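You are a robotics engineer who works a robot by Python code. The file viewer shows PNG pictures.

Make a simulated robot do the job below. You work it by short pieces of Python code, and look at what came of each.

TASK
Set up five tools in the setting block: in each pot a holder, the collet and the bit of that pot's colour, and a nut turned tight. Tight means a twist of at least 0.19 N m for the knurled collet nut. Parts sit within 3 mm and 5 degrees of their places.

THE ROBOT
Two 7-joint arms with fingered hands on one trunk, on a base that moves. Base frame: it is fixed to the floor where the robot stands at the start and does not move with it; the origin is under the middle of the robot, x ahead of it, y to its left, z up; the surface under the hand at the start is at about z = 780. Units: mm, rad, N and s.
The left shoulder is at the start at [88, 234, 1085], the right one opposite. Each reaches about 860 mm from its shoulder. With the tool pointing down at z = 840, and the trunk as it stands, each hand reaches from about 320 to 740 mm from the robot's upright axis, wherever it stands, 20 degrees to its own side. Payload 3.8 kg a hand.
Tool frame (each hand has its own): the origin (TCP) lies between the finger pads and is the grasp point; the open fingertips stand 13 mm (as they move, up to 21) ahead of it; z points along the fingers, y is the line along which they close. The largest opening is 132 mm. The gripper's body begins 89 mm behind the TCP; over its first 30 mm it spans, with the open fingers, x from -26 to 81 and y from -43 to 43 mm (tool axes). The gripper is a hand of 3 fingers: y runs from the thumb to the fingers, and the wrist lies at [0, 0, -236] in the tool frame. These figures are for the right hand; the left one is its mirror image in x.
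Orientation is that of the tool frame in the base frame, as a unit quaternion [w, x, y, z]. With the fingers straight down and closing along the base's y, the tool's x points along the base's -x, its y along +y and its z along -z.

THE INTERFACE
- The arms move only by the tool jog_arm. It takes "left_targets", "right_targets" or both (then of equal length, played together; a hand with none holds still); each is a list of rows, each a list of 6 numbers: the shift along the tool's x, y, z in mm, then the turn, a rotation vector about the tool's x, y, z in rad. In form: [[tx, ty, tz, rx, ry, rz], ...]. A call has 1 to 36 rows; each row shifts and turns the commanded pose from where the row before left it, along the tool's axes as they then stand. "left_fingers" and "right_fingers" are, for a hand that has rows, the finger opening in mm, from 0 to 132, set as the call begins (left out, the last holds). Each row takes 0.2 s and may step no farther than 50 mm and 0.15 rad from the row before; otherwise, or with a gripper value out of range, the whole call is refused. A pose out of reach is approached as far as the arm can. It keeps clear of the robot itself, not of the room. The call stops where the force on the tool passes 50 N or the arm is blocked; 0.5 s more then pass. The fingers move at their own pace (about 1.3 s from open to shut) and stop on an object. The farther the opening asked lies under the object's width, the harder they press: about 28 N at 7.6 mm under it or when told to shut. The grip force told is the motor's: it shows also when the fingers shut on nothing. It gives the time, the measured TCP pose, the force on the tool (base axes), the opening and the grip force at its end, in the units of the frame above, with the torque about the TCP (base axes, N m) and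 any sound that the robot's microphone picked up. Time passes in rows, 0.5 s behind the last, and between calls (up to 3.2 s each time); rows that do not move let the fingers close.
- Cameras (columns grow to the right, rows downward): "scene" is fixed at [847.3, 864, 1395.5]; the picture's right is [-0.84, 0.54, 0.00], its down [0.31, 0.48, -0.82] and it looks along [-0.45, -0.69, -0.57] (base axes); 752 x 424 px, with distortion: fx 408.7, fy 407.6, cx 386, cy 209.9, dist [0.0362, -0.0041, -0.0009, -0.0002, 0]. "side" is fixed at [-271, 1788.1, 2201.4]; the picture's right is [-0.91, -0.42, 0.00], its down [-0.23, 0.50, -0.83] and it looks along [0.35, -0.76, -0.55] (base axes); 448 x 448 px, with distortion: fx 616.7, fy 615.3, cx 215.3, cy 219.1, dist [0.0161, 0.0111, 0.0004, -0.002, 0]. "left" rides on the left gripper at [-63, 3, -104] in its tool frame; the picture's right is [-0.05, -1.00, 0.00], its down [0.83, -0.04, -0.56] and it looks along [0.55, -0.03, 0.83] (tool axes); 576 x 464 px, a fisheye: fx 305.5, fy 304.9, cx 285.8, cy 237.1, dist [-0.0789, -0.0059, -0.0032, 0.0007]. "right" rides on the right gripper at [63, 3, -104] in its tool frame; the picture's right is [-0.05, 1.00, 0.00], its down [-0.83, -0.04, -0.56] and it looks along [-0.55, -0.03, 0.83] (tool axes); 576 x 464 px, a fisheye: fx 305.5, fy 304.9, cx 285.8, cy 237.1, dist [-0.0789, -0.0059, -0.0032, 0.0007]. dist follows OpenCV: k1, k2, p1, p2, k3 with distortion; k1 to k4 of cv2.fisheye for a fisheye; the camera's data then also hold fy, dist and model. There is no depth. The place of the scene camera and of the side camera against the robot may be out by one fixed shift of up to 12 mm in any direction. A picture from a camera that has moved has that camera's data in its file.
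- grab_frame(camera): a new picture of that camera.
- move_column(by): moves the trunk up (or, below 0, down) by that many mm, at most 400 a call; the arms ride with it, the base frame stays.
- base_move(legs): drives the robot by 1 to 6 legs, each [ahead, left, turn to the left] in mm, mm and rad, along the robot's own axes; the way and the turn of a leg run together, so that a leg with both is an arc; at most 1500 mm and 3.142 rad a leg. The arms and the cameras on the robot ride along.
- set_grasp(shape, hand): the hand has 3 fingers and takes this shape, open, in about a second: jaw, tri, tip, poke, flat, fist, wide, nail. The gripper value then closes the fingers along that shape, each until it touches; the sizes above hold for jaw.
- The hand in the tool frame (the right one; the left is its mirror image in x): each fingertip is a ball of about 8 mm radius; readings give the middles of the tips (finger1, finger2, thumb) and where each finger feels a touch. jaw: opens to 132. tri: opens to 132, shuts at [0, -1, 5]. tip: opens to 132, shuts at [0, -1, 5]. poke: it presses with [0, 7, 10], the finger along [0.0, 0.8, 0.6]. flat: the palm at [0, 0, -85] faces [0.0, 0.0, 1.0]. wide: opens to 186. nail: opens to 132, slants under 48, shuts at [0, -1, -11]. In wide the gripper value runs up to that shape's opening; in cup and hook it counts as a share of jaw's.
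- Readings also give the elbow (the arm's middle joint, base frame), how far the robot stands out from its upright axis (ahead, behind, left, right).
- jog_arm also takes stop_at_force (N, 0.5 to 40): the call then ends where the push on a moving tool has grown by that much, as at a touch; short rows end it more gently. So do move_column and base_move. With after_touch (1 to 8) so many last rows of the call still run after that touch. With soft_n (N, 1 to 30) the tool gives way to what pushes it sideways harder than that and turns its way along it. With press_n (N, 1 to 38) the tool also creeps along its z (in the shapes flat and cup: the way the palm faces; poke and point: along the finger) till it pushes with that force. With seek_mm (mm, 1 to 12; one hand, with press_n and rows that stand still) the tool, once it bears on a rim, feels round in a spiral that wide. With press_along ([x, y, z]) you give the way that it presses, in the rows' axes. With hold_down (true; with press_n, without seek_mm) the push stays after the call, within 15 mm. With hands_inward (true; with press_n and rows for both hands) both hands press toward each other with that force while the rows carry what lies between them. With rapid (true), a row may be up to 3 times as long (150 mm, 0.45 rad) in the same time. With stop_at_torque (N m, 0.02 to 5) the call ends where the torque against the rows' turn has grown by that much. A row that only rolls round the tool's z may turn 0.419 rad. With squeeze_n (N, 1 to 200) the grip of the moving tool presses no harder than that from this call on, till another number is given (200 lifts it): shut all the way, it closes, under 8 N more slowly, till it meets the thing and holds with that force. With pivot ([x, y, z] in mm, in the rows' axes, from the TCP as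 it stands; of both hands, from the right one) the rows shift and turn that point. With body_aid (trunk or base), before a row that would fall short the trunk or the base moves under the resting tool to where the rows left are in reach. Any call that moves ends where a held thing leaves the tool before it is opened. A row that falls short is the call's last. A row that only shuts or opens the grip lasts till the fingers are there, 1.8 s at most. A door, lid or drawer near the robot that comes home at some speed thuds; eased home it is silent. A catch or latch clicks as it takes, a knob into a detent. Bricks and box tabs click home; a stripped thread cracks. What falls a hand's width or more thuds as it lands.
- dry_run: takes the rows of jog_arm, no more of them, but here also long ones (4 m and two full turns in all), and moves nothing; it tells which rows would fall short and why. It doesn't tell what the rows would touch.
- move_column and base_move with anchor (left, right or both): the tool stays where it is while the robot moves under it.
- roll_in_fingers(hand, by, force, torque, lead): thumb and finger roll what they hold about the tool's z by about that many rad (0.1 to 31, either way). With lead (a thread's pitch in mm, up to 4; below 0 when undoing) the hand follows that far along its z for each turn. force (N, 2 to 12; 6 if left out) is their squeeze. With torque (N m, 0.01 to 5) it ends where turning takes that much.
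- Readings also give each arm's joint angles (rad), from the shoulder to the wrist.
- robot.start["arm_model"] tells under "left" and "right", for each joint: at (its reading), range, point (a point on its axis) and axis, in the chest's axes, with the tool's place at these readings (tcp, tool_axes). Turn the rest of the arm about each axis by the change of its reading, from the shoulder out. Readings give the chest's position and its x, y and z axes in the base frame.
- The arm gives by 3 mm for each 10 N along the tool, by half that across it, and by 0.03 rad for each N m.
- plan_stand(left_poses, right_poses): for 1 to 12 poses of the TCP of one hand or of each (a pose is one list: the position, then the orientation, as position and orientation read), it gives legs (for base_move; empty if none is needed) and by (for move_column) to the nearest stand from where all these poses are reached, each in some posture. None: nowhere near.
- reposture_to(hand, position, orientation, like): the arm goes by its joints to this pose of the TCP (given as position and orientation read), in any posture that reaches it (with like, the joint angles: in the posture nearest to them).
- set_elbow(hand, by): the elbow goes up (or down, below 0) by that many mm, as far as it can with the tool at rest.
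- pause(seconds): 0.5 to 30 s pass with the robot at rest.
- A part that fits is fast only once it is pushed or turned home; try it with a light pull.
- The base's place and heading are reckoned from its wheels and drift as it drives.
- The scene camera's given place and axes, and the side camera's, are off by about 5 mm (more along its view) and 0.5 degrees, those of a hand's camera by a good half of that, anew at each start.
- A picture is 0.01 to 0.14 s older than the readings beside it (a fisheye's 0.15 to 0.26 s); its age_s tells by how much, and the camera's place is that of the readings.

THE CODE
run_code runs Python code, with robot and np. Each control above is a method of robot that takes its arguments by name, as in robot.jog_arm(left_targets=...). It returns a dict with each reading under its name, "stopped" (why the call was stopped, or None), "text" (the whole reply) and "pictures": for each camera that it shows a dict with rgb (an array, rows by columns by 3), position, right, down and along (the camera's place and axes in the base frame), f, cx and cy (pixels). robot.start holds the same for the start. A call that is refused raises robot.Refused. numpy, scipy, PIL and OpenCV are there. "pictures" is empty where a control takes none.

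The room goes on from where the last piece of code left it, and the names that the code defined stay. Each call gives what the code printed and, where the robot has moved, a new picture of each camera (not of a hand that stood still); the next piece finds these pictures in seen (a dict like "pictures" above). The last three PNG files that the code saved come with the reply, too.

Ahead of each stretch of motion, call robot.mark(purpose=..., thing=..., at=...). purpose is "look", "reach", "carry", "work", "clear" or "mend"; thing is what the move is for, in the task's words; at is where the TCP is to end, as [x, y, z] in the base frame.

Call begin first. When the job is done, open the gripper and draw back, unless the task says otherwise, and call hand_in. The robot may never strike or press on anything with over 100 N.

Request:
begin()

```text
The code runs in /workdir/runs/start0.
time_s: 0.0
left_position: [501.7, 127.0, 1069.5]
left_orientation: [0.001, 0.0, 1.0, -0.001]
left_contact_force: [-0.8, 1.0, -1.1]
left_moment: [0.01, 0.0, -0.01]
left_grip_width: 131.8
left_finger_force: 0.0
left_shape: jaw
left_fingertips: [[-12.5, 74.5, 4.8], [11.6, 74.4, 4.6], [0.5, -74.3, 4.3]]
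left_joint angles: [2.15, 0.977, -0.965, 1.569, -1.309, 2.011, -0.396]
left_elbow: [369.6, 362.2, 1175.4]
right_position: [330.6, -168.8, 1051.7]
right_orientation: [0.001, 0.0, 1.0, 0.0]
right_contact_force: [-1.2, 0.2, 0.1]
right_moment: [-0.01, 0.02, -0.03]
right_grip_width: 131.9
right_finger_force: 0.1
right_shape: jaw
right_fingertips: [[12.2, 73.4, 4.7], [-11.9, 74.6, 5.7], [0.3, -75.3, 4.0]]
right_joint angles: [1.953, 1.187, -0.604, 2.236, 2.171, -2.011, 0.112]
right_elbow: [336.5, -431.6, 1147.3]
trunk travel left (down, up): [-375.0, 107.0]
robot x, y, heading: [-1.1, -1.8, -0.005]
stands out: [588.0, 280.0, 435.0, 508.0]
chest position: [41.5, -0.0, 1074.0]
chest axes: [[0.8929, 0.0, -0.4503], [0.0, 1.0, 0.0], [0.4503, 0.0, 0.8929]]
at 0 s; pictures: scene, right, left, side
```

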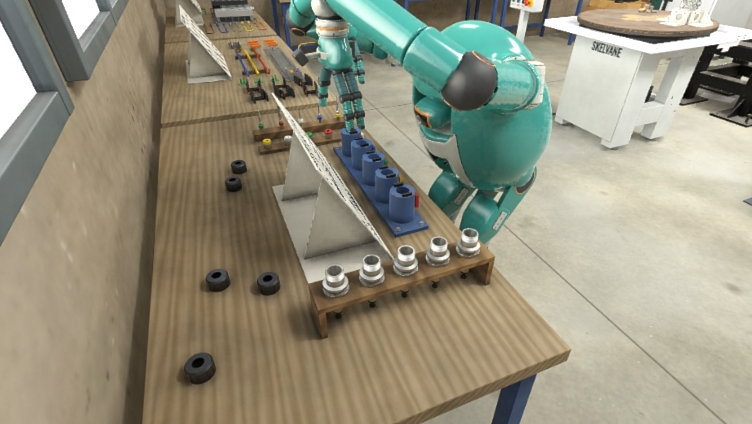

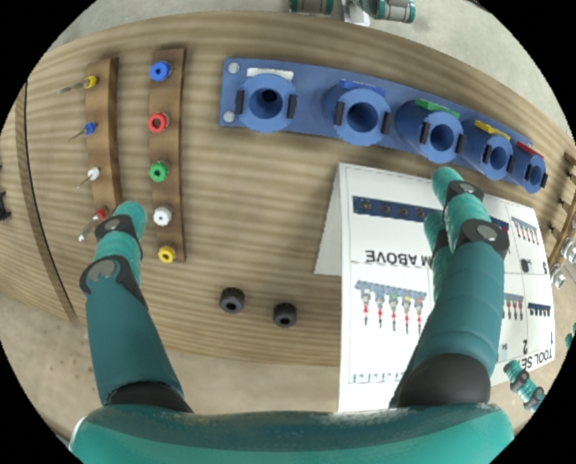

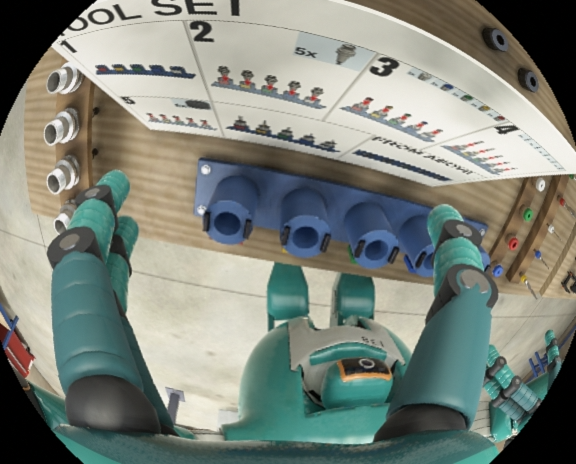

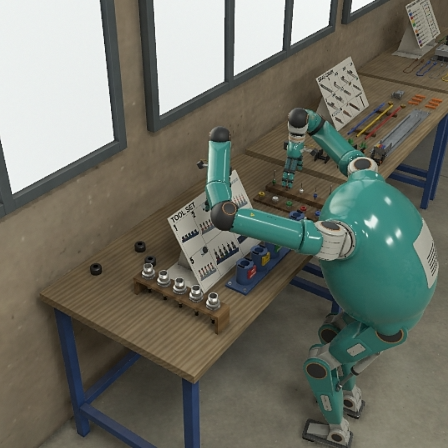

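```python
import numpy as np, cv2, os, json
from PIL import Image
st=robot.start
print(st.keys())
for k,v in st['pictures'].items():
    print(k,{a:(b if a!='rgb' else b.shape) for a,b in v.items()})
print(st['arm_model'])
def save(name,img,box=None,s=1):
    im=Image.fromarray(img)
    if box: im=im.crop(box)
    im=im.resize((int(im.width*s),int(im.height*s)),Image.LANCZOS)
    im.save(name)
P0=st['pictures']
save('a.png',P0['left']['rgb'],None,2.4)
save('b.png',P0['right']['rgb'],None,2.4)
save('c.png',P0['scene']['rgb'],(150,80,560,400),3.5)
print(os.getcwd(), os.listdir('.'))
```

```text
dict_keys(['stopped', 'text', 'time_s', 'left_position', 'left_orientation', 'left_contact_force', 'left_moment', 'left_grip_width', 'left_finger_force', 'left_shape', 'left_fingertips', 'left_joint angles', 'left_elbow', 'right_position', 'right_orientation', 'right_contact_force', 'right_moment', 'right_grip_width', 'right_finger_force', 'right_shape', 'right_fingertips', 'right_joint angles', 'right_elbow', 'trunk travel left (down, up)', 'robot x, y, heading', 'stands out', 'chest position', 'chest axes', 'pictures', 'arm_model'])
scene {'position': array([ 847.3,  864. , 1395.5]), 'right': array([-0.8407,  0.5414,  0.    ]), 'down': array([ 0.3072,  0.477 , -0.8234]), 'along': array([-0.4458, -0.6923, -0.5674]), 'f': 408.7, 'cx': 386.0, 'cy': 209.9, 'fy': 407.6, 'dist': array([ 0.0362, -0.0041, -0.0009, -0.0002,  0.    ]), 'model': 'radial', 'age_s': 0.041, 'rgb': (424, 752, 3)}
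right {'position': array([ 268.5, -165.2, 1154.3]), 'right': array([ 0.0531,  0.9985, -0.0011]), 'down': array([ 0.8292, -0.0435,  0.5572]), 'along': array([ 0.5565, -0.0305, -0.8303]), 'f': 305.5, 'cx': 285.8, 'cy': 237.1, 'fy': 304.9, 'dist': array([-0.0789, -0.0059, -0.0032,  0.0007]), 'model': 'fisheye', 'age_s': 0.182, 'rgb': (464, 576, 3)}
left {'position': array([ 563.2,  130.8, 1173.7]), 'right': array([ 5.330e-02, -9.986e-01, -1.000e-04]), 'down': array([-0.8309, -0.0444,  0.5545]), 'along': array([-0.5538, -0.0295, -0.8322]), 'f': 305.5, 'cx': 285.8, 'cy': 237.1, 'fy': 304.9, 'dist': array([-0.0789, -0.0059, -0.0032,  0.0007]), 'model': 'fisheye', 'age_s': 0.235, 'rgb': (464, 576, 3)}
side {'position': array([-271. , 1788.1, 2201.4]), 'right': array([-0.906 , -0.4234,  0.    ]), 'down': array([-0.2338,  0.5002, -0.8337]), 'along': array([ 0.353 , -0.7553, -0.5522]), 'f': 616.7, 'cx': 215.3, 'cy': 219.1, 'fy': 615.3, 'dist': array([ 0.0161,  0.0111,  0.0004, -0.002 ,  0.    ]), 'model': 'radial', 'age_s': 0.03, 'rgb': (448, 448, 3)}
{'left': {'at': [2.14955, 0.97651, -0.96447, 1.56853, -1.30952, 2.00992, -0.39619], 'range': [[-1.15192, 2.96706], [-0.40143, 2.56563], [-2.56563, 2.56563], [0.03491, 2.51327], [-2.86234, 2.86234], [-2.00713, 2.00713], [-3.00197, 3.00197]], 'point': [[20.0, 173.9, 0.0], [37.1, 233.6, 30.1], [100.2, 279.2, 87.4], [251.1, 361.0, 237.0], [281.8, 295.5, 305.6], [306.2, 126.5, 414.2], [331.0, 126.5, 365.0]], 'axis': [[0.0, -0.9553, -0.2955], [-0.5469, -0.2474, 0.7998], [-0.6528, -0.4721, -0.5924], [0.7481, -0.2789, -0.6021], [-0.1205, 0.8352, -0.5366], [0.8236, 0.3859, 0.4156], [-0.4503, -0.0004, 0.8929]], 'slides': [False, False, False, False, False, False, False], 'tcp': [412.7, 126.6, 203.1], 'tool_axes': [[-0.8929, 0.0, -0.4503], [-0.0002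, 1.0, 0.0004], [0.4503, 0.0004, -0.8929]]}, 'right': {'at': [1.95372, 1.18735, -0.60441, 2.23594, 2.17206, -2.00992, 0.11153], 'range': [[-1.15192, 2.96706], [-0.40143, 2.56563], [-2.56563, 2.56563], [0.03491, 2.51327], [-2.86234, 2.86234], [-2.00713, 2.00713], [-3.00197, 3.00197]], 'point': [[20.0, -173.9, 0.0], [38.9, -234.6, 26.8], [95.6, -299.5, 70.7], [230.8, -432.7, 196.4], [219.4, -351.4, 253.0], [162.4, -169.3, 320.5], [187.2, -169.4, 271.4]], 'axis': [[0.0, -0.9553, 0.2955], [0.3737, -0.2741, -0.8861], [0.5858, -0.671, 0.4546], [-0.8041, -0.4111, 0.4294], [-0.2818, 0.8996, 0.3335], [0.8865, 0.1112, 0.4492], [0.4521, -0.0004, -0.892]], 'slides': [False, False, False, False, False, False, False], 'tcp': [269.2, -169.4, 109.7], 'tool_axes': [[-0.892, 0.0001, -0.4521], [0.0002, 1.0, -0.0003], [0.4521, -0.0004, -0.892]]}}
/workdir/runs/start0 ['now.json', '.link', '.new', 'a.png', '.mark', 'c.png', '.shown', 'printed.txt', 'pics', 'b.png']
at 0 s; pictures: a.png, b.png, c.png
```

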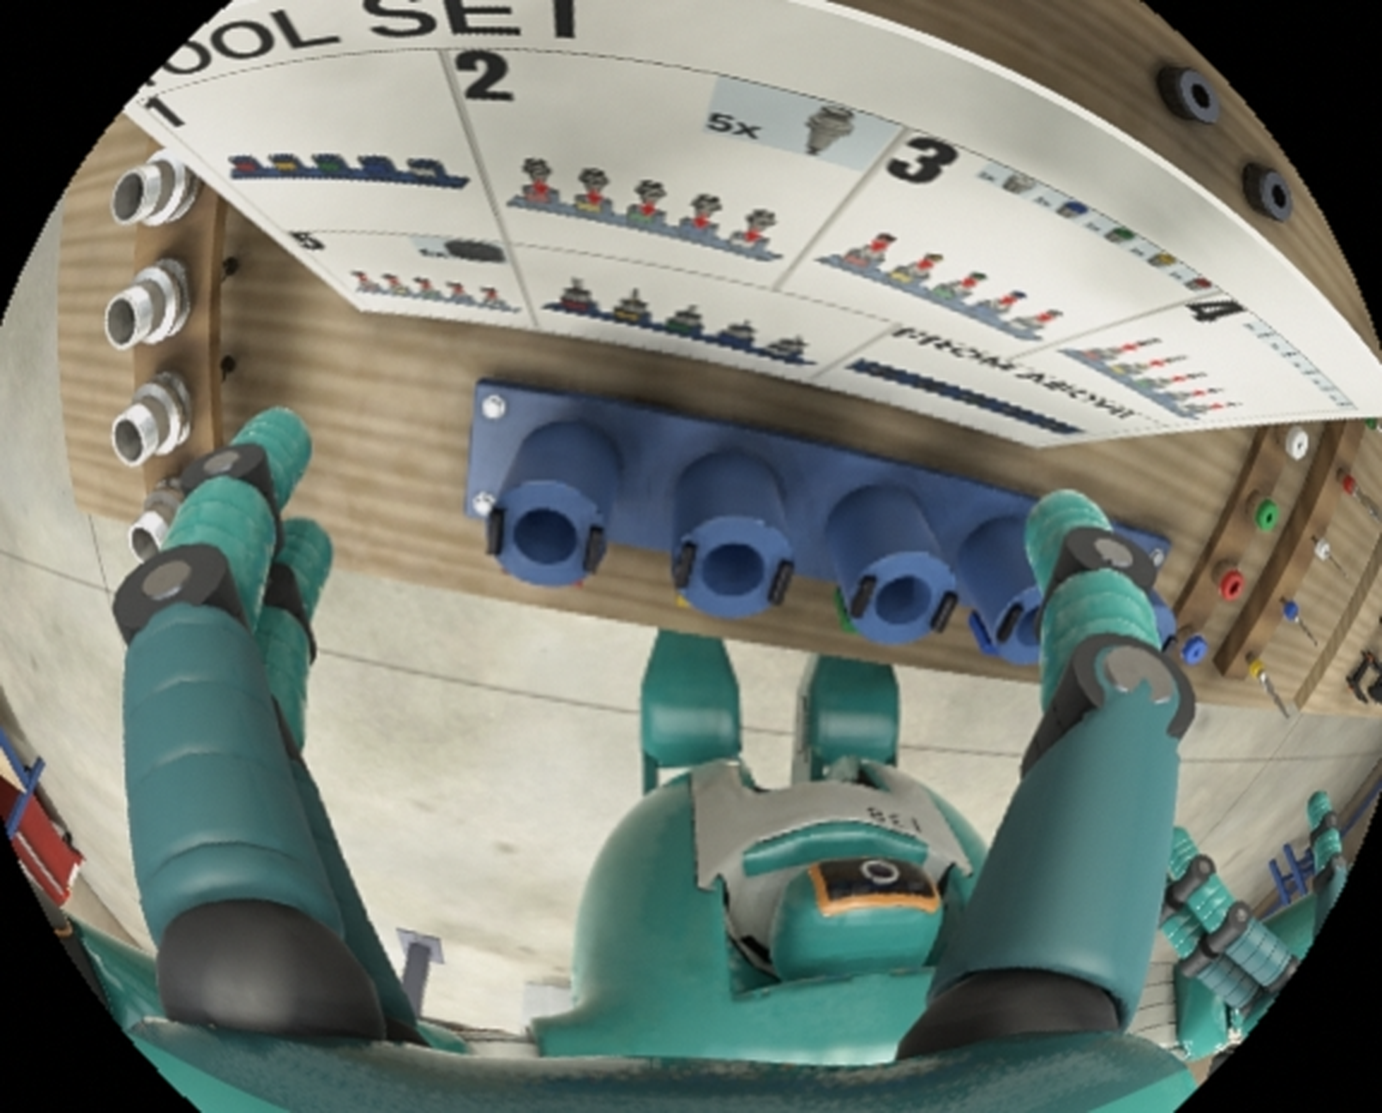

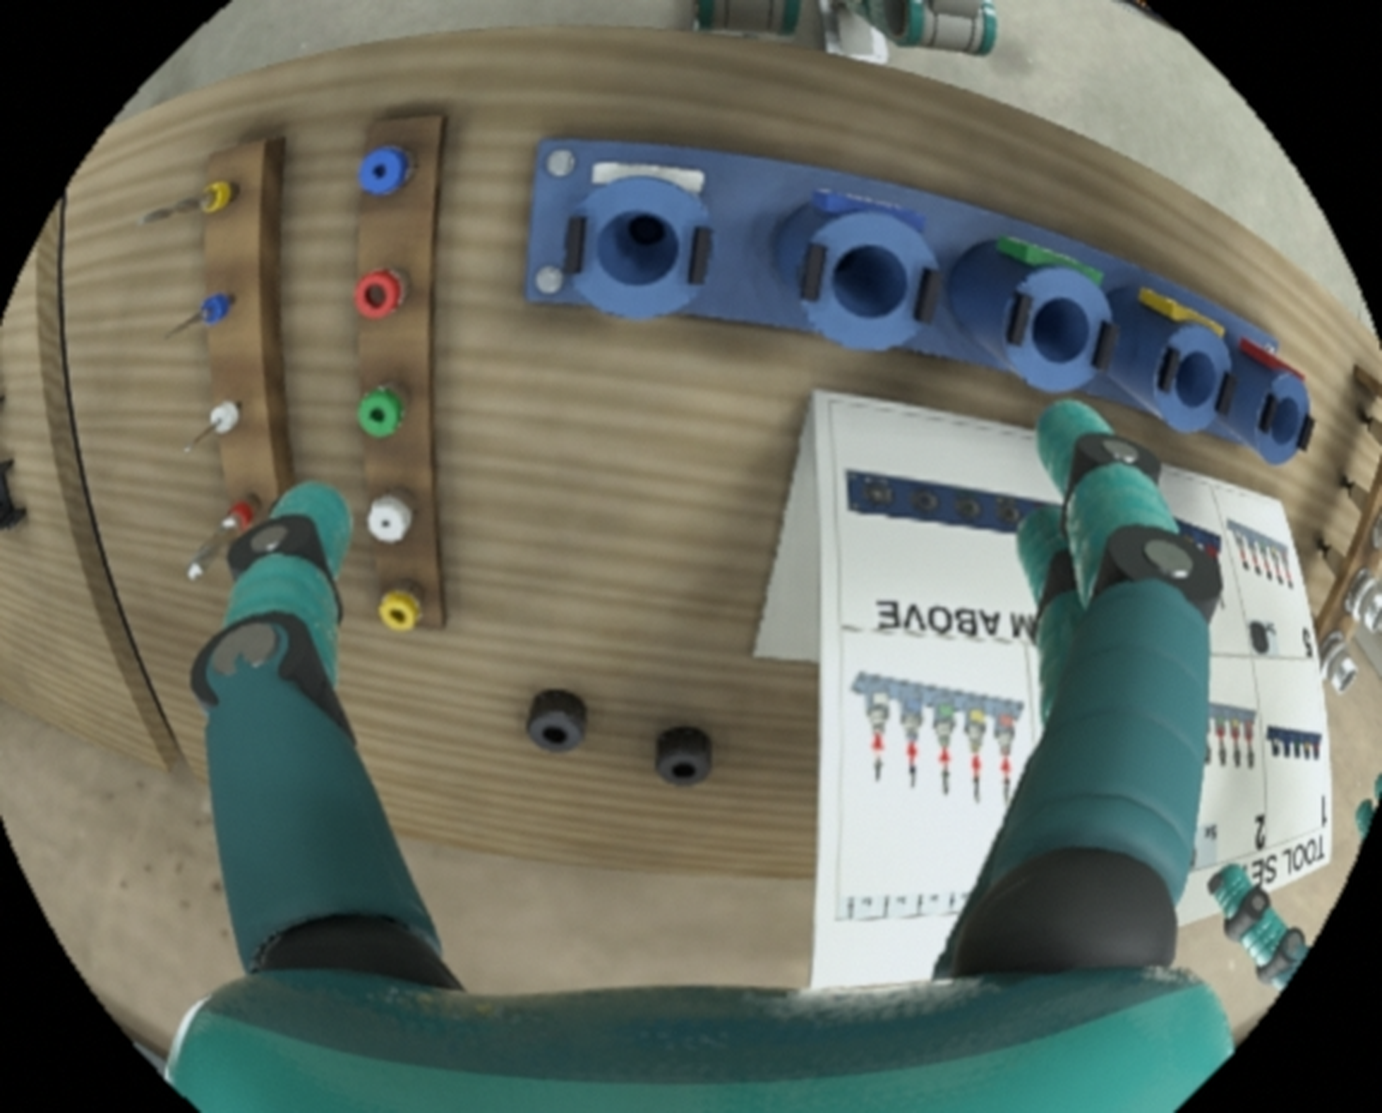

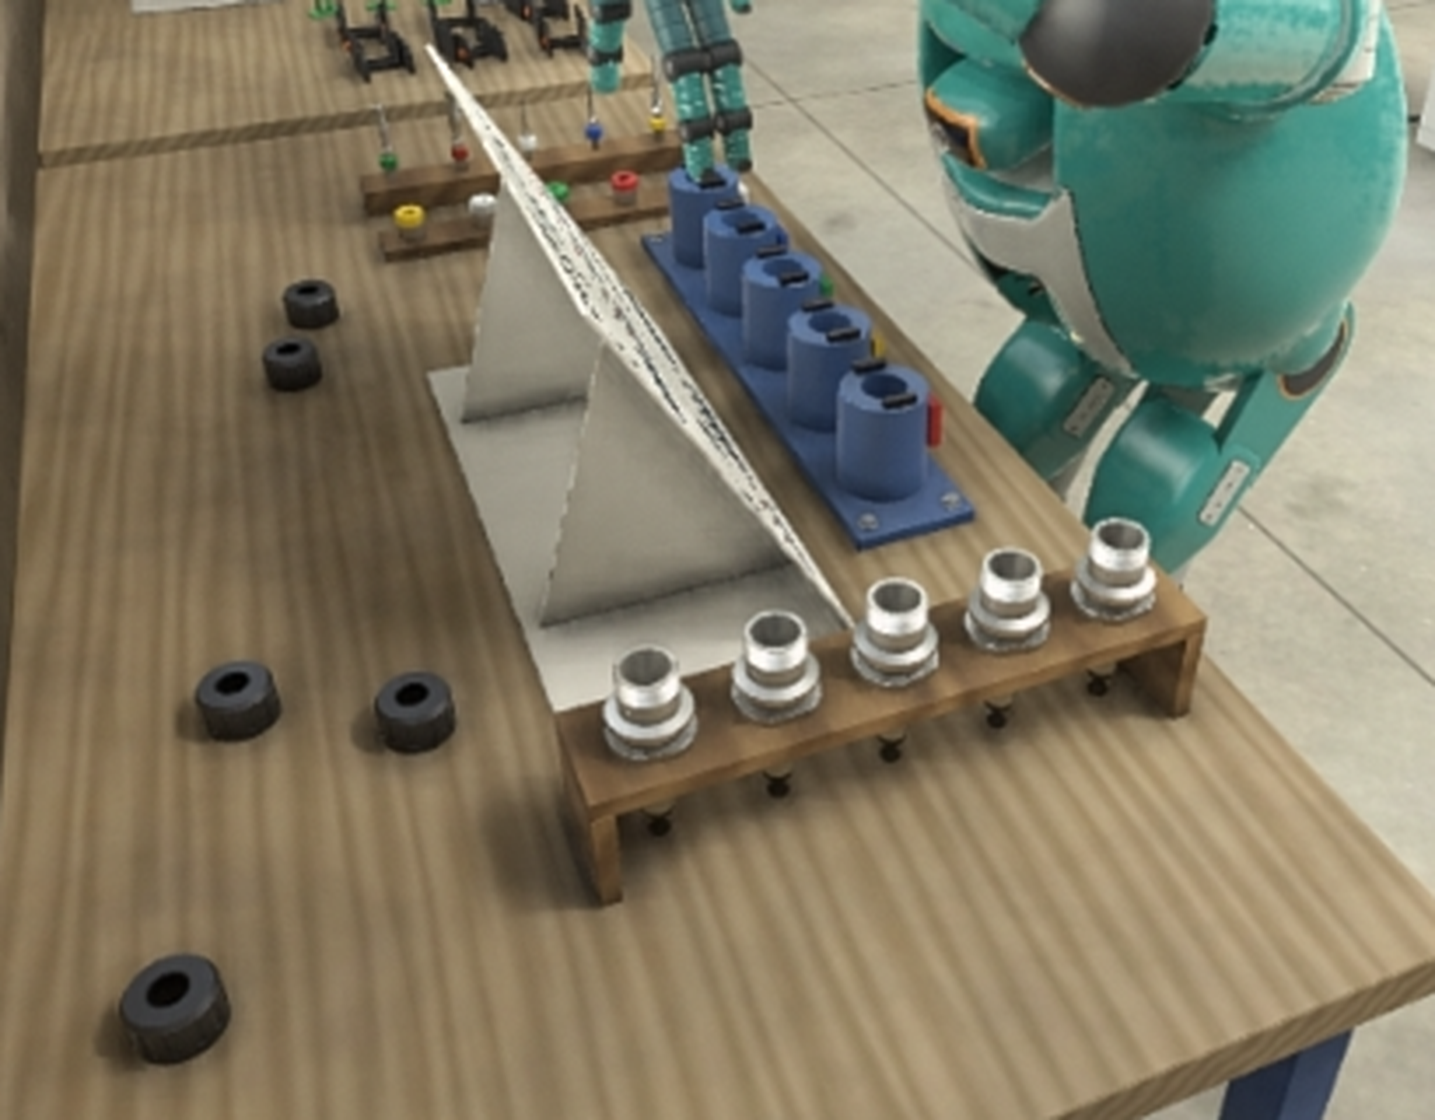

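```python
from scipy.spatial.transform import Rotation as Rot
from scipy.optimize import least_squares
np.set_printoptions(precision=2,suppress=True,linewidth=160)
def camR(c):
    R=np.array([c['right'],c['down'],c['along']],float).T
    u,_,vt=np.linalg.svd(R); return u@vt
def Kmat(c): return np.array([[c['f'],0,c['cx']],[0,c.get('fy',c['f']),c['cy']],[0,0,1.]])
def proj(c,P):
    P=np.asarray(P,float); sh=P.shape[:-1]; P=P.reshape(-1,3)
    X=(P-np.array(c['position']))@camR(c); d=np.array(c['dist'])
    if c['model']=='fisheye':
        r=np.hypot(X[:,0],X[:,1])+1e-12; th=np.arctan2(r,X[:,2])
        thd=th*(1+d[0]*th**2+d[1]*th**4+d[2]*th**6+d[3]*th**8)
        x=thd*X[:,0]/r; y=thd*X[:,1]/r
    else:
        a=X[:,0]/X[:,2]; b=X[:,1]/X[:,2]; r2=a*a+b*b
        k=1+d[0]*r2+d[1]*r2**2+d[4]*r2**3
        x=a*k+2*d[2]*a*b+d[3]*(r2+2*a*a); y=b*k+d[2]*(r2+2*b*b)+2*d[3]*a*b
    return np.stack([c['f']*x+c['cx'],c['fy']*y+c['cy']],-1).reshape(sh+(2,))
def ray(c,uv):
    uv=np.asarray(uv,float); d=np.array(c['dist'])
    if c['model']=='fisheye':
        x=(uv[0]-c['cx'])/c['f']; y=(uv[1]-c['cy'])/c['fy']; thd=np.hypot(x,y)+1e-12; th=thd
        for _ in range(30):
            f=th*(1+d[0]*th**2+d[1]*th**4+d[2]*th**6+d[3]*th**8)-thd
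            th-=f/(1+3*d[0]*th**2+5*d[1]*th**4+7*d[2]*th**6+9*d[3]*th**8)
        v=np.array([np.sin(th)*x/thd,np.sin(th)*y/thd,np.cos(th)])
    else:
        p=cv2.undistortPoints(uv.reshape(1,1,2),Kmat(c),d).ravel(); v=np.array([p[0],p[1],1]); v/=np.linalg.norm(v)
    return camR(c)@v
def onz(c,uv,z):
    d=ray(c,uv); o=np.array(c['position']); return o+d*(z-o[2])/d[2]
def tri(obs):
    A=np.zeros((3,3)); b=np.zeros(3)
    for c,uv in obs:
        d=ray(c,uv); M=np.eye(3)-np.outer(d,d); A+=M; b+=M@np.array(c['position'])
    p=np.linalg.solve(A,b)
    return p,[np.round(proj(c,p)-np.array(uv),1) for c,uv in obs]
def avg(cam,n=6):
    fs=[]
    for i in range(n):
        r=robot.grab_frame(camera=cam); c=r['pictures'][cam]; fs.append(c['rgb'].astype(np.float32))
    c=dict(c); c['rgb']=np.clip(np.mean(fs,0)+.5,0,255).astype(np.uint8); return c
def warp(c,P):
    uv=proj(c,P).astype(np.float32)
    return cv2.remap(c['rgb'],uv[...,0],uv[...,1],cv2.INTER_CUBIC)
def ortho(c,z,x0,x1,y0,y1,s=4,grid=20):
    # up = +x, left = +y
    xs=np.arange(x1,x0,-1/s); ys=np.arange(y1,y0,-1/s)
    X,Y=np.meshgrid(xs,ys,indexing='ij'); im=warp(c,np.stack([X,Y,np.full_like(X,z)],-1)).copy()
    if grid:
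        for x in np.arange(np.ceil(x0/grid)*grid,x1,grid):
            r=int(round((x1-x)*s)); cv2.line(im,(0,r),(8,r),(255,0,0),1); cv2.putText(im,str(int(x)),(10,r+4),0,0.4,(255,255,0),1)
        for y in np.arange(np.ceil(y0/grid)*grid,y1,grid):
            r=int(round((y1-y)*s)); cv2.line(im,(r,0),(r,8),(255,0,0),1); cv2.putText(im,str(int(y)),(r-12,20),0,0.4,(255,255,0),1)
    return im
def lookat(c,P,fov=0.3,n=600,up=None):
    o=np.array(c['position']); a=np.array(P,float)-o; a/=np.linalg.norm(a)
    upv=np.array(up if up is not None else -np.array(c['down']),float)
    r=np.cross(a,upv); r/=np.linalg.norm(r); d=np.cross(a,r)
    t=np.linspace(-1,1,n)*np.tan(fov/2); U,V=np.meshgrid(t,t)
    return warp(c,o+100*(a+U[...,None]*r+V[...,None]*d))
r=robot.grab_frame(camera='left'); print(r.keys(), r['text'])
```

```text
dict_keys(['stopped', 'text', 'taken', 'pictures']) taken
at 0 s; pictures: none, as the robot has not moved
```

```python
import time
t=time.time()
A0={k:avg(k,6) for k in ['left','right','scene','side']}
print(time.time()-t)
for k in A0: print(k,np.abs(A0[k]['rgb'].astype(float)-P0[k]['rgb']).mean())
L,Rr,S,D=A0['left'],A0['right'],A0['scene'],A0['side']
# card corners
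for name,obs in dict(
 cardBR=[(L,(1043/2.4,445/2.4)),(Rr,(815/2.4,391/2.4))],
 cardBL=[(L,(362/2.4,309/2.4)),(Rr,(1280/2.4,499/2.4))],
 potR=[(L,(545/2.4,535/2.4)),(Rr,(1286/2.4,417/2.4)),(S,(150+883/3.5,80+386/3.5))],
 potY=[(L,(731/2.4,568/2.4)),(Rr,(1196/2.4,378/2.4)),(S,(150+829/3.5,80+321/3.5))],
 potG=[(L,(901/2.4,598/2.4)),(Rr,(1061/2.4,329/2.4)),(S,(150+781/3.5,80+266/3.5))],
 nut1=[(L,(1197/2.4,97/2.4)),(Rr,(683/2.4,770/2.4)),(S,(150+289/3.5,80+349/3.5))],
 nut2=[(L,(1278/2.4,196/2.4)),(Rr,(554/2.4,733/2.4)),(S,(150+308/3.5,80+290/3.5))],
 colB=[(L,(1195/2.4,651/2.4)),(Rr,(380/2.4,171/2.4))],
 colR=[(L,(1233/2.4,586/2.4)),(Rr,(375/2.4,294/2.4)),(S,(150+625/3.5,80+177/3.5))],
 colG=[(L,(1270/2.4,516/2.4)),(Rr,(377/2.4,414/2.4))],
 colW=[(L,(1300/2.4,444/2.4)),(Rr,(386/2.4,523/2.4))],
 colY=[(Rr,(397/2.4,613/2.4)),(S,(150+409/3.5,80+211/3.5))],
 h1=[(L,(142/2.4,540/2.4)),(S,(150+1121/3.5,80+535/3.5))],
 h2=[(L,(126/2.4,441/2.4)),(S,(150+1012/3.5,80+565/3.5))],
 h3=[(L,(122/2.4,324/2.4)),(S,(150+897/3.5,80+595/3.5))],
 h4=[(L,(127/2.4,202/2.4)),(S,(150+776/3.5,80+629/3.5))],
 ).items():
    obs=[(c,(u[0]-0.3,u[1]-0.3)) for c,u in obs]
    print(name,*tri(obs))
save('a.png',D['rgb'],(60,150,360,400),4.5)
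Image.fromarray(ortho(Rr,800,250,750,-450,50,s=2.4,grid=50)).save('b.png')
Image.fromarray(ortho(S,800,250,950,-100,650,s=1.6,grid=50)).save('c.png')
```

```text
12.337236166000366
left 5.225792973738825
right 6.5397522050606645
scene 0.6160490264953834
side 1.1474443292942176
cardBR [ 408.09 -105.07  780.02] [array([-1.7,  1.1]), array([-1.8,  1.9])]
cardBL [476.4  317.5  775.76] [array([ 1.1, -1.3]), array([ 0.8, -0.4])]
potR [370.82 185.81 872.23] [array([3.8, 6.2]), array([3. , 1.6]), array([-2. ,  3.7])]
potY [355.33  92.48 873.17] [array([4.2, 7.2]), array([3.8, 1.1]), array([-2.1,  3.9])]
potG [339.44  -0.94 873.26] [array([3.5, 7.7]), array([3.6, 0.9]), array([-1.9,  3.8])]
nut1 [ 677.74 -185.05  813.81] [array([5.3, 7.1]), array([2.8, 3.3]), array([-0.7,  3.8])]
nut2 [ 637.51 -274.55  813.97] [array([3.2, 7.5]), array([1.8, 4.4]), array([-0.9,  3.8])]
colB [ 257.08 -319.21  806.26] [array([-1. ,  0.5]), array([-1.3,  1.6])]
colR [ 322.93 -319.19  827.01] [array([0.2, 7.5]), array([0.5, 2.9]), array([-1.8,  3.1])]
colG [ 393.64 -345.32  804.61] [array([-1.3,  0.3]), array([-1.5,  2.1])]
colW [ 462.36 -356.48  805.15] [array([-1.1,  0.2]), array([-1.1,  1.6])]
colY [ 511.77 -354.63  832.23] [array([-1.6,  3.1]), array([1.3, 1.1])]
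h1 [384.1  430.39 912.42] [array([-1. ,  5.5]), array([-2.9,  2.8])]
h2 [448.38 417.83 913.4 ] [array([-0.9,  4.3]), array([-2.4,  1.8])]
h3 [513.   403.84 913.38] [array([-1.1,  4.1]), array([-2.4,  1.3])]
h4 [578.09 392.59 914.44] [array([-0.9,  2.8]), array([-1.8,  0.7])]
at 0 s; pictures: a.png, b.png, c.png
```

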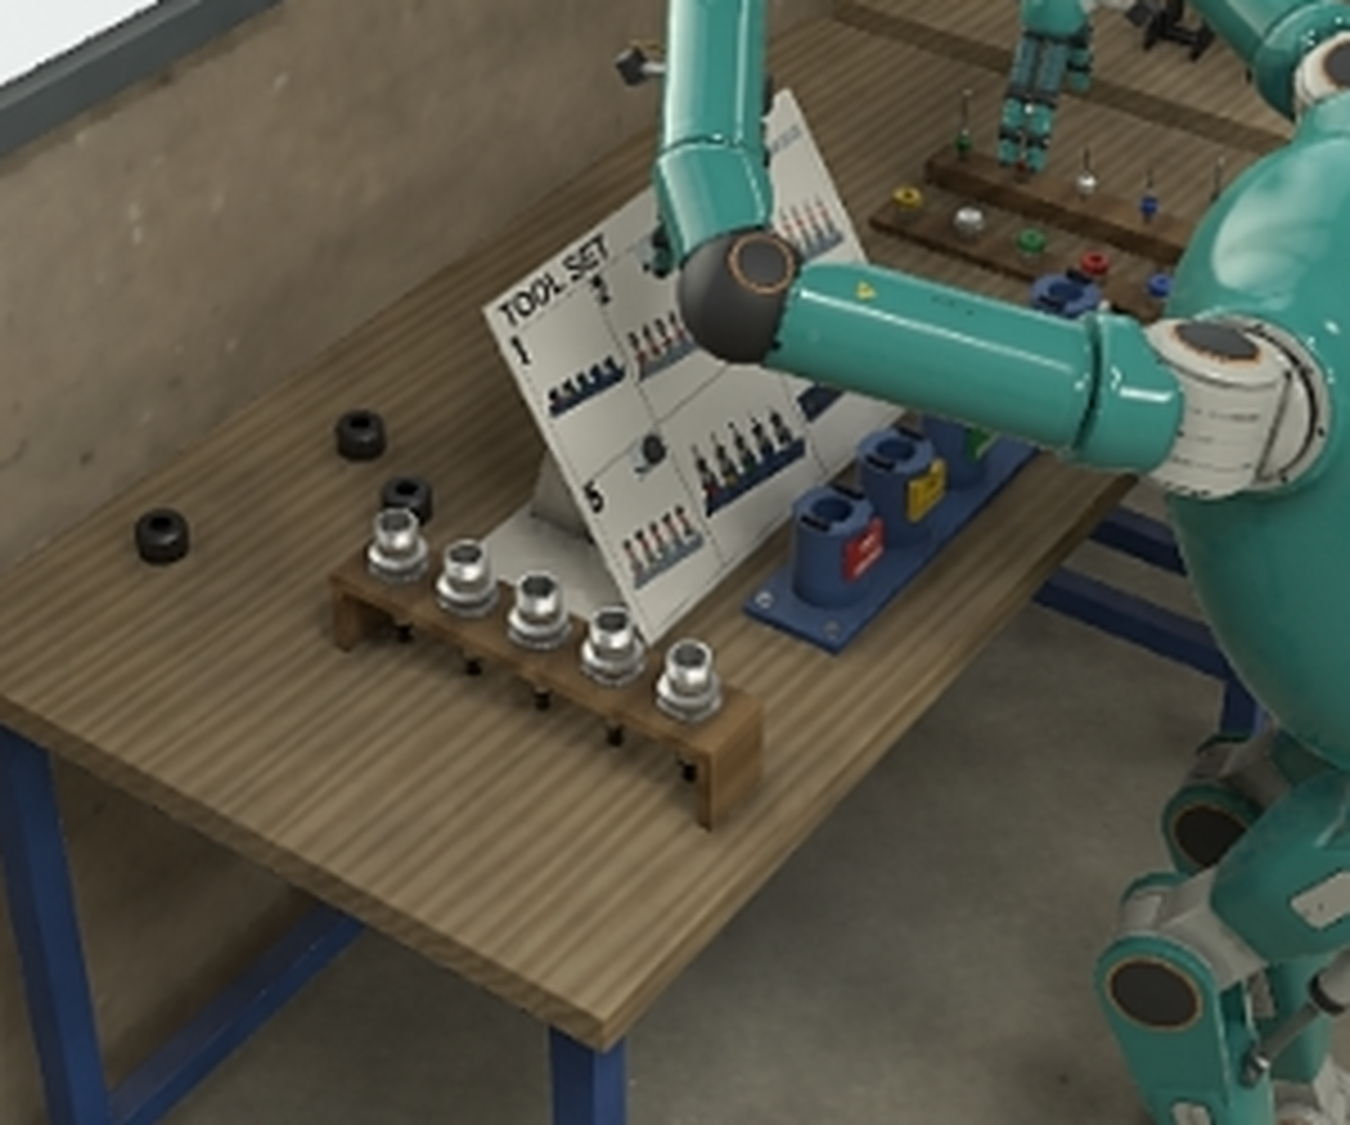

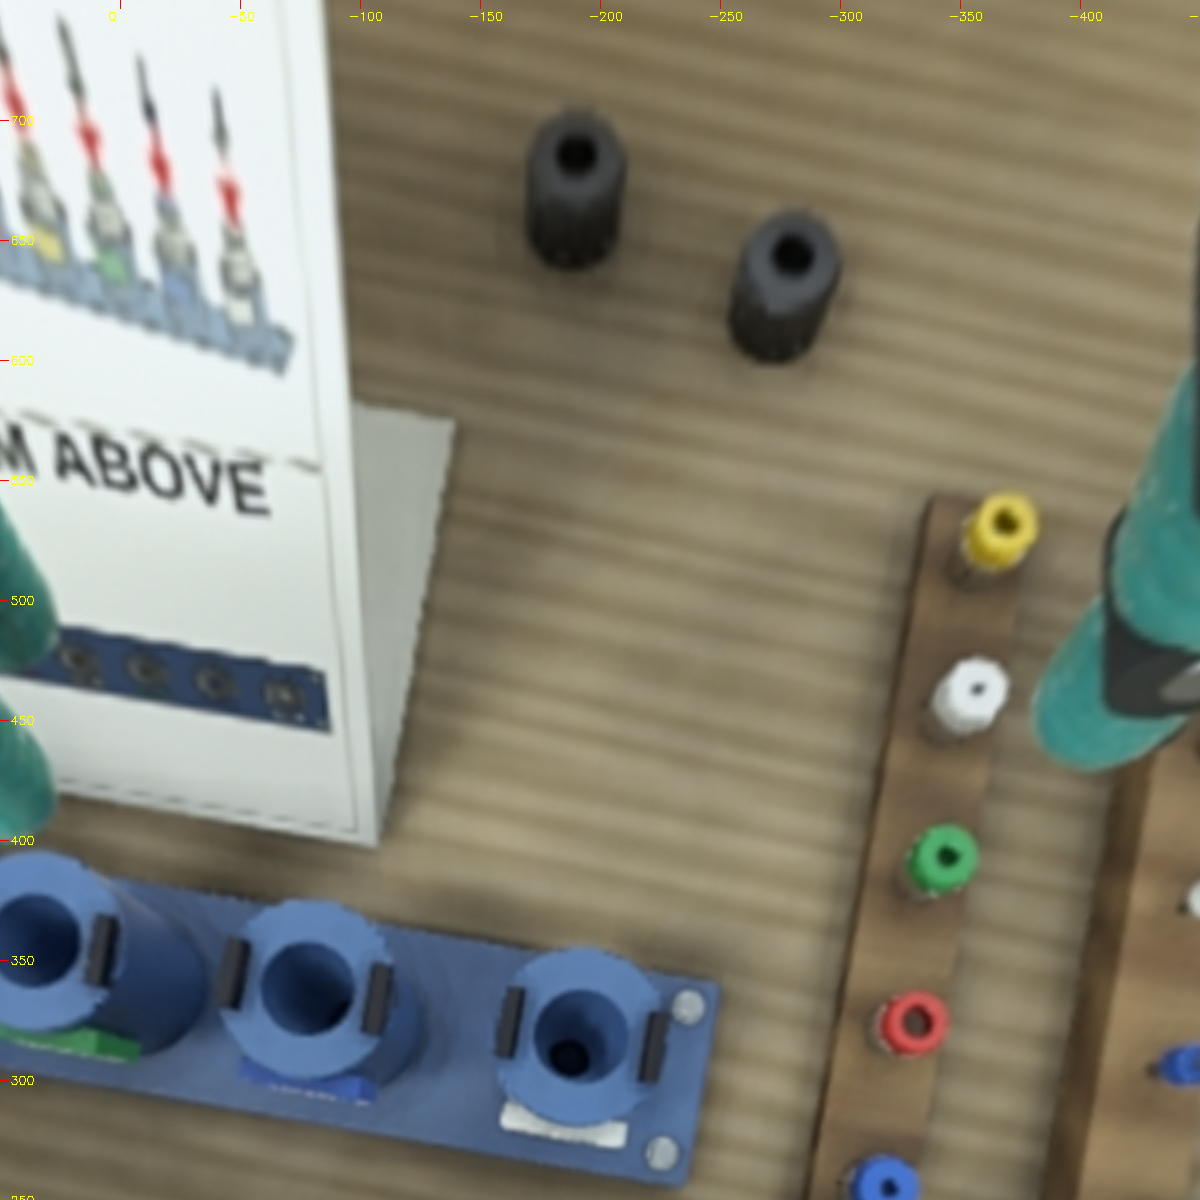

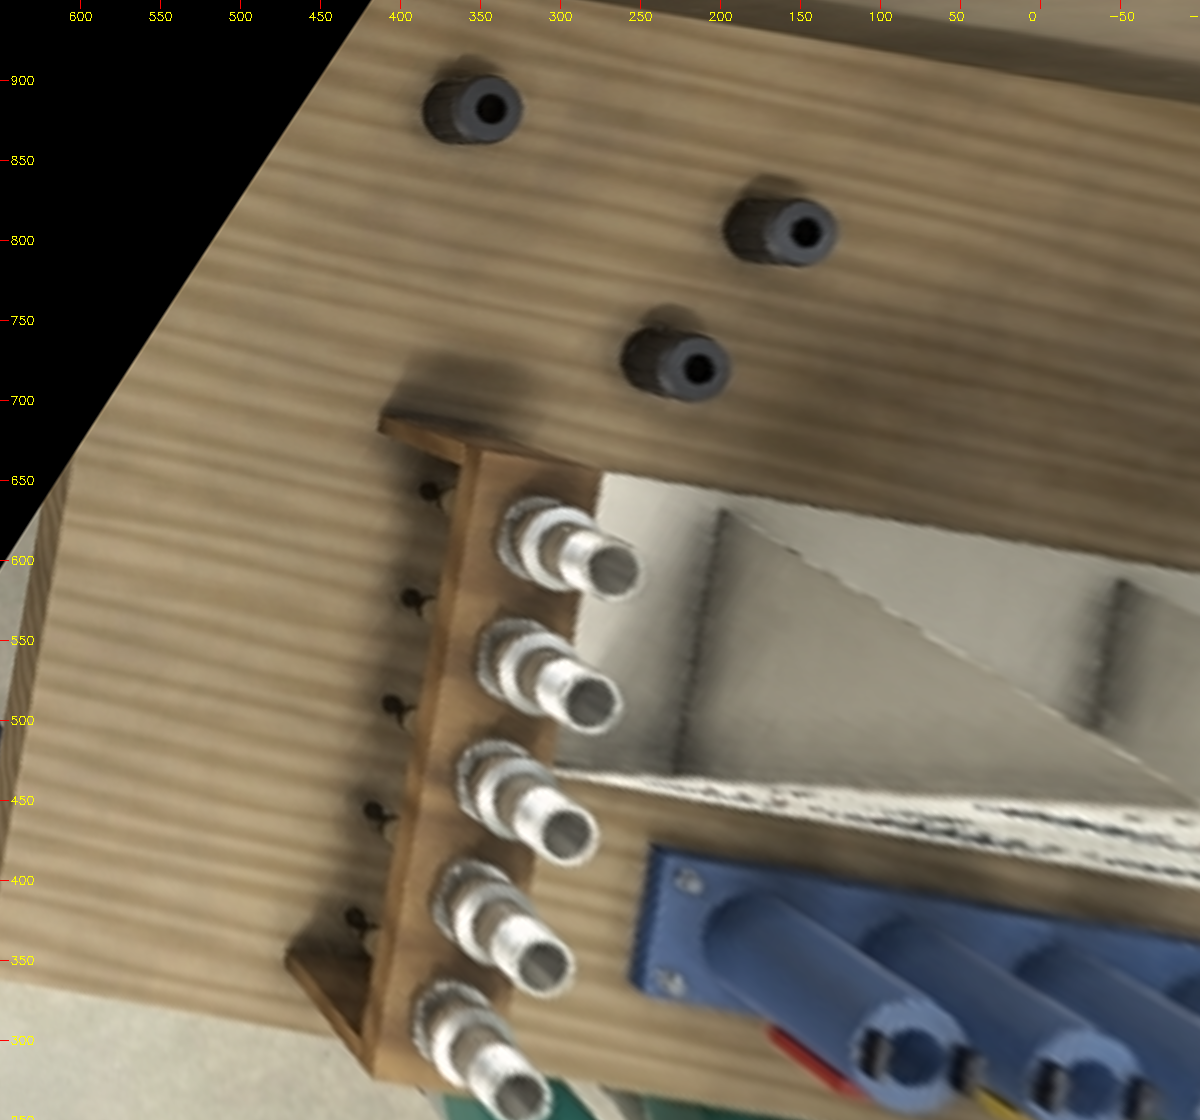

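```python
for k in ['left','right']: print(A0[k]['position'],A0[k]['along'],A0[k]['age_s'],A0[k]['rgb'].mean((0,1)),P0[k]['rgb'].mean((0,1)))
tl=tri([(S,(150+603/3.5,80+335/3.5)),(D,(60+483/4.5,150+308/4.5))]); tr=tri([(S,(150+428/3.5,80+45/3.5)),(D,(60+789/4.5,150+89/4.5))]); print(tl,tr)
BL=np.array([476.4,317.5,780]);BR=np.array([408.1,-105,780.]); 
e=(BR-BL); W=np.linalg.norm(e); e/=W
upv=tr[0]-BR; upv-=e*(upv@e); H=np.linalg.norm(upv); upv/=H; print(W,H,upv)
s=3.2
U,V=np.meshgrid(np.arange(-10,W+10,1/s),np.arange(H+10,-10,-1/s))
PP=BL+U[...,None]*e+V[...,None]*upv
Image.fromarray(warp(L,PP)).save('a.png'); Image.fromarray(warp(Rr,PP)).save('b.png')
Image.fromarray(np.hstack([lookat(S,[513,404,890],0.16,600,up=[0,0,1]),lookat(L,[513,404,890],0.25,600,up=[0,0,1])])).save('c.png')
```

```text
[ 563.2  130.8 1173.7] [-0.55 -0.03 -0.83] 0.235 [127.45 134.11 125.02] [122.31 128.72 119.97]
[ 268.5 -165.2 1154.3] [ 0.56 -0.03 -0.83] 0.182 [110.86 116.63 105.64] [104.32 109.85  99.44]
(array([ 609.11,  288.24, 1050.59]), [array([-1.4, -3. ]), array([-0.2,  1.7])]) (array([ 540.4 , -129.02, 1054.85]), [array([0.7, 1.1]), array([-0.1, -0.8])])
427.9849763718348 305.9699818990951 [ 0.43 -0.07  0.9 ]
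at 0 s; pictures: a.png, b.png, c.png
```

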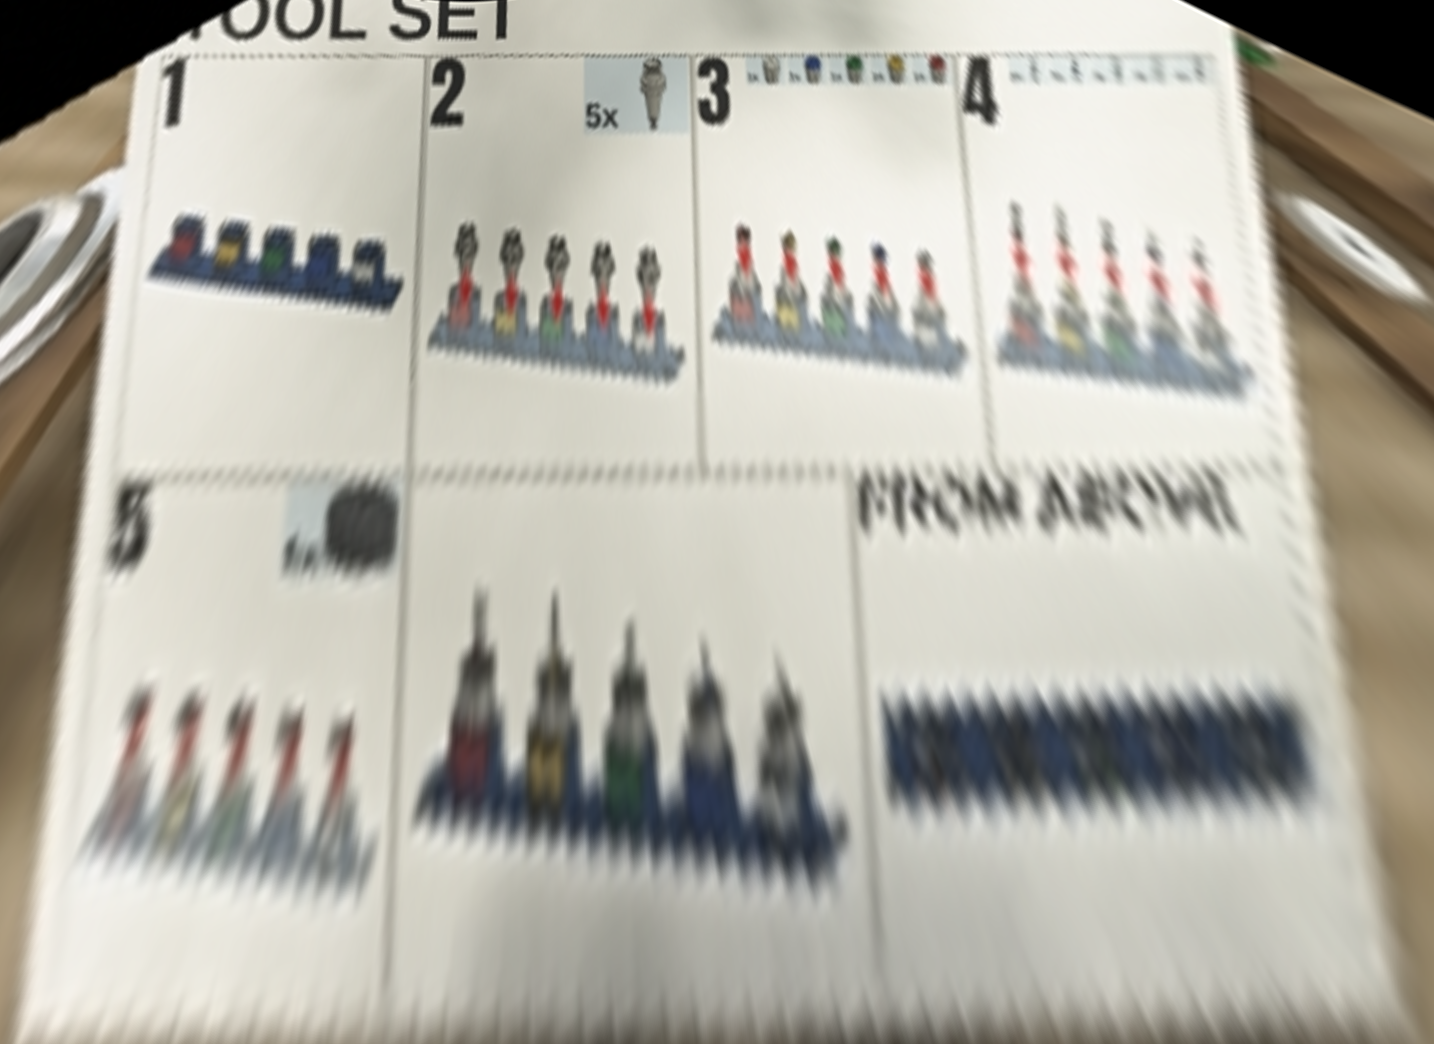

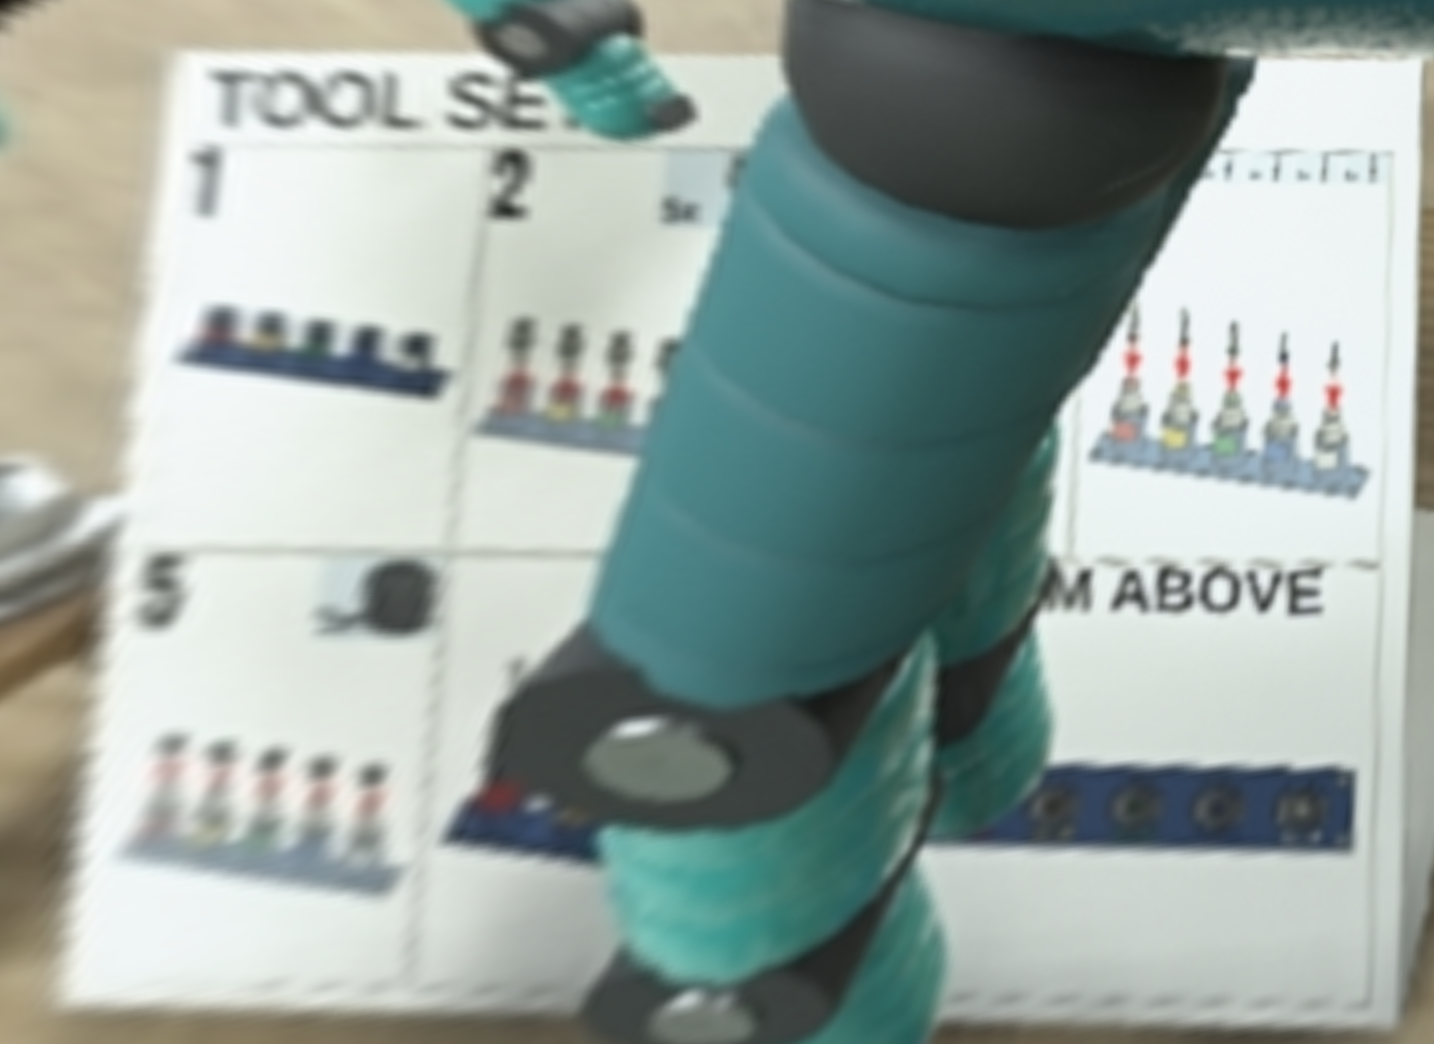

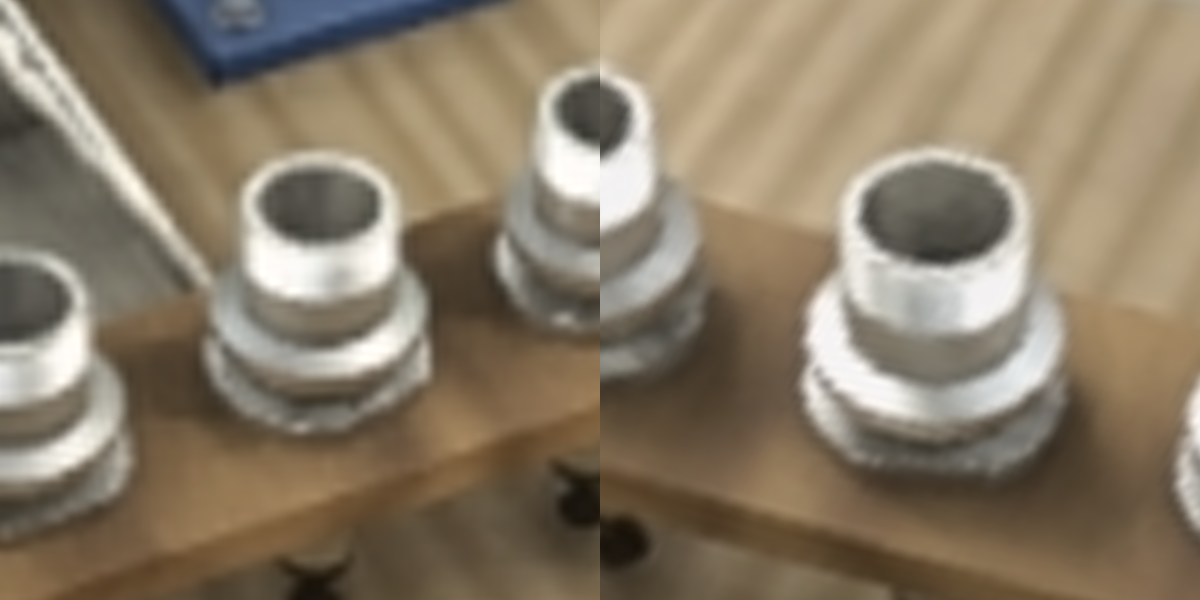

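```python
Hs=[[384,430],[448.4,417.8],[513,404],[578,392.6],[643,380]]
row1=np.hstack([lookat(S,h+[885],0.11,300,up=[0,0,1]) for h in Hs])
row2=np.hstack([lookat(L,h+[885],0.2,300,up=[0,0,1]) for h in Hs])
row3=np.hstack([lookat(D,h+[885],0.05,300,up=[0,0,1]) for h in Hs])
Image.fromarray(np.vstack([row1,row2,row3])).save('a.png')
save('b.png',S['rgb'],(240,90,360,170),12)
save('c.png',Rr['rgb'],(45,40,205,280),5.5)
```

```text
at 0 s; pictures: a.png, b.png, c.png
```

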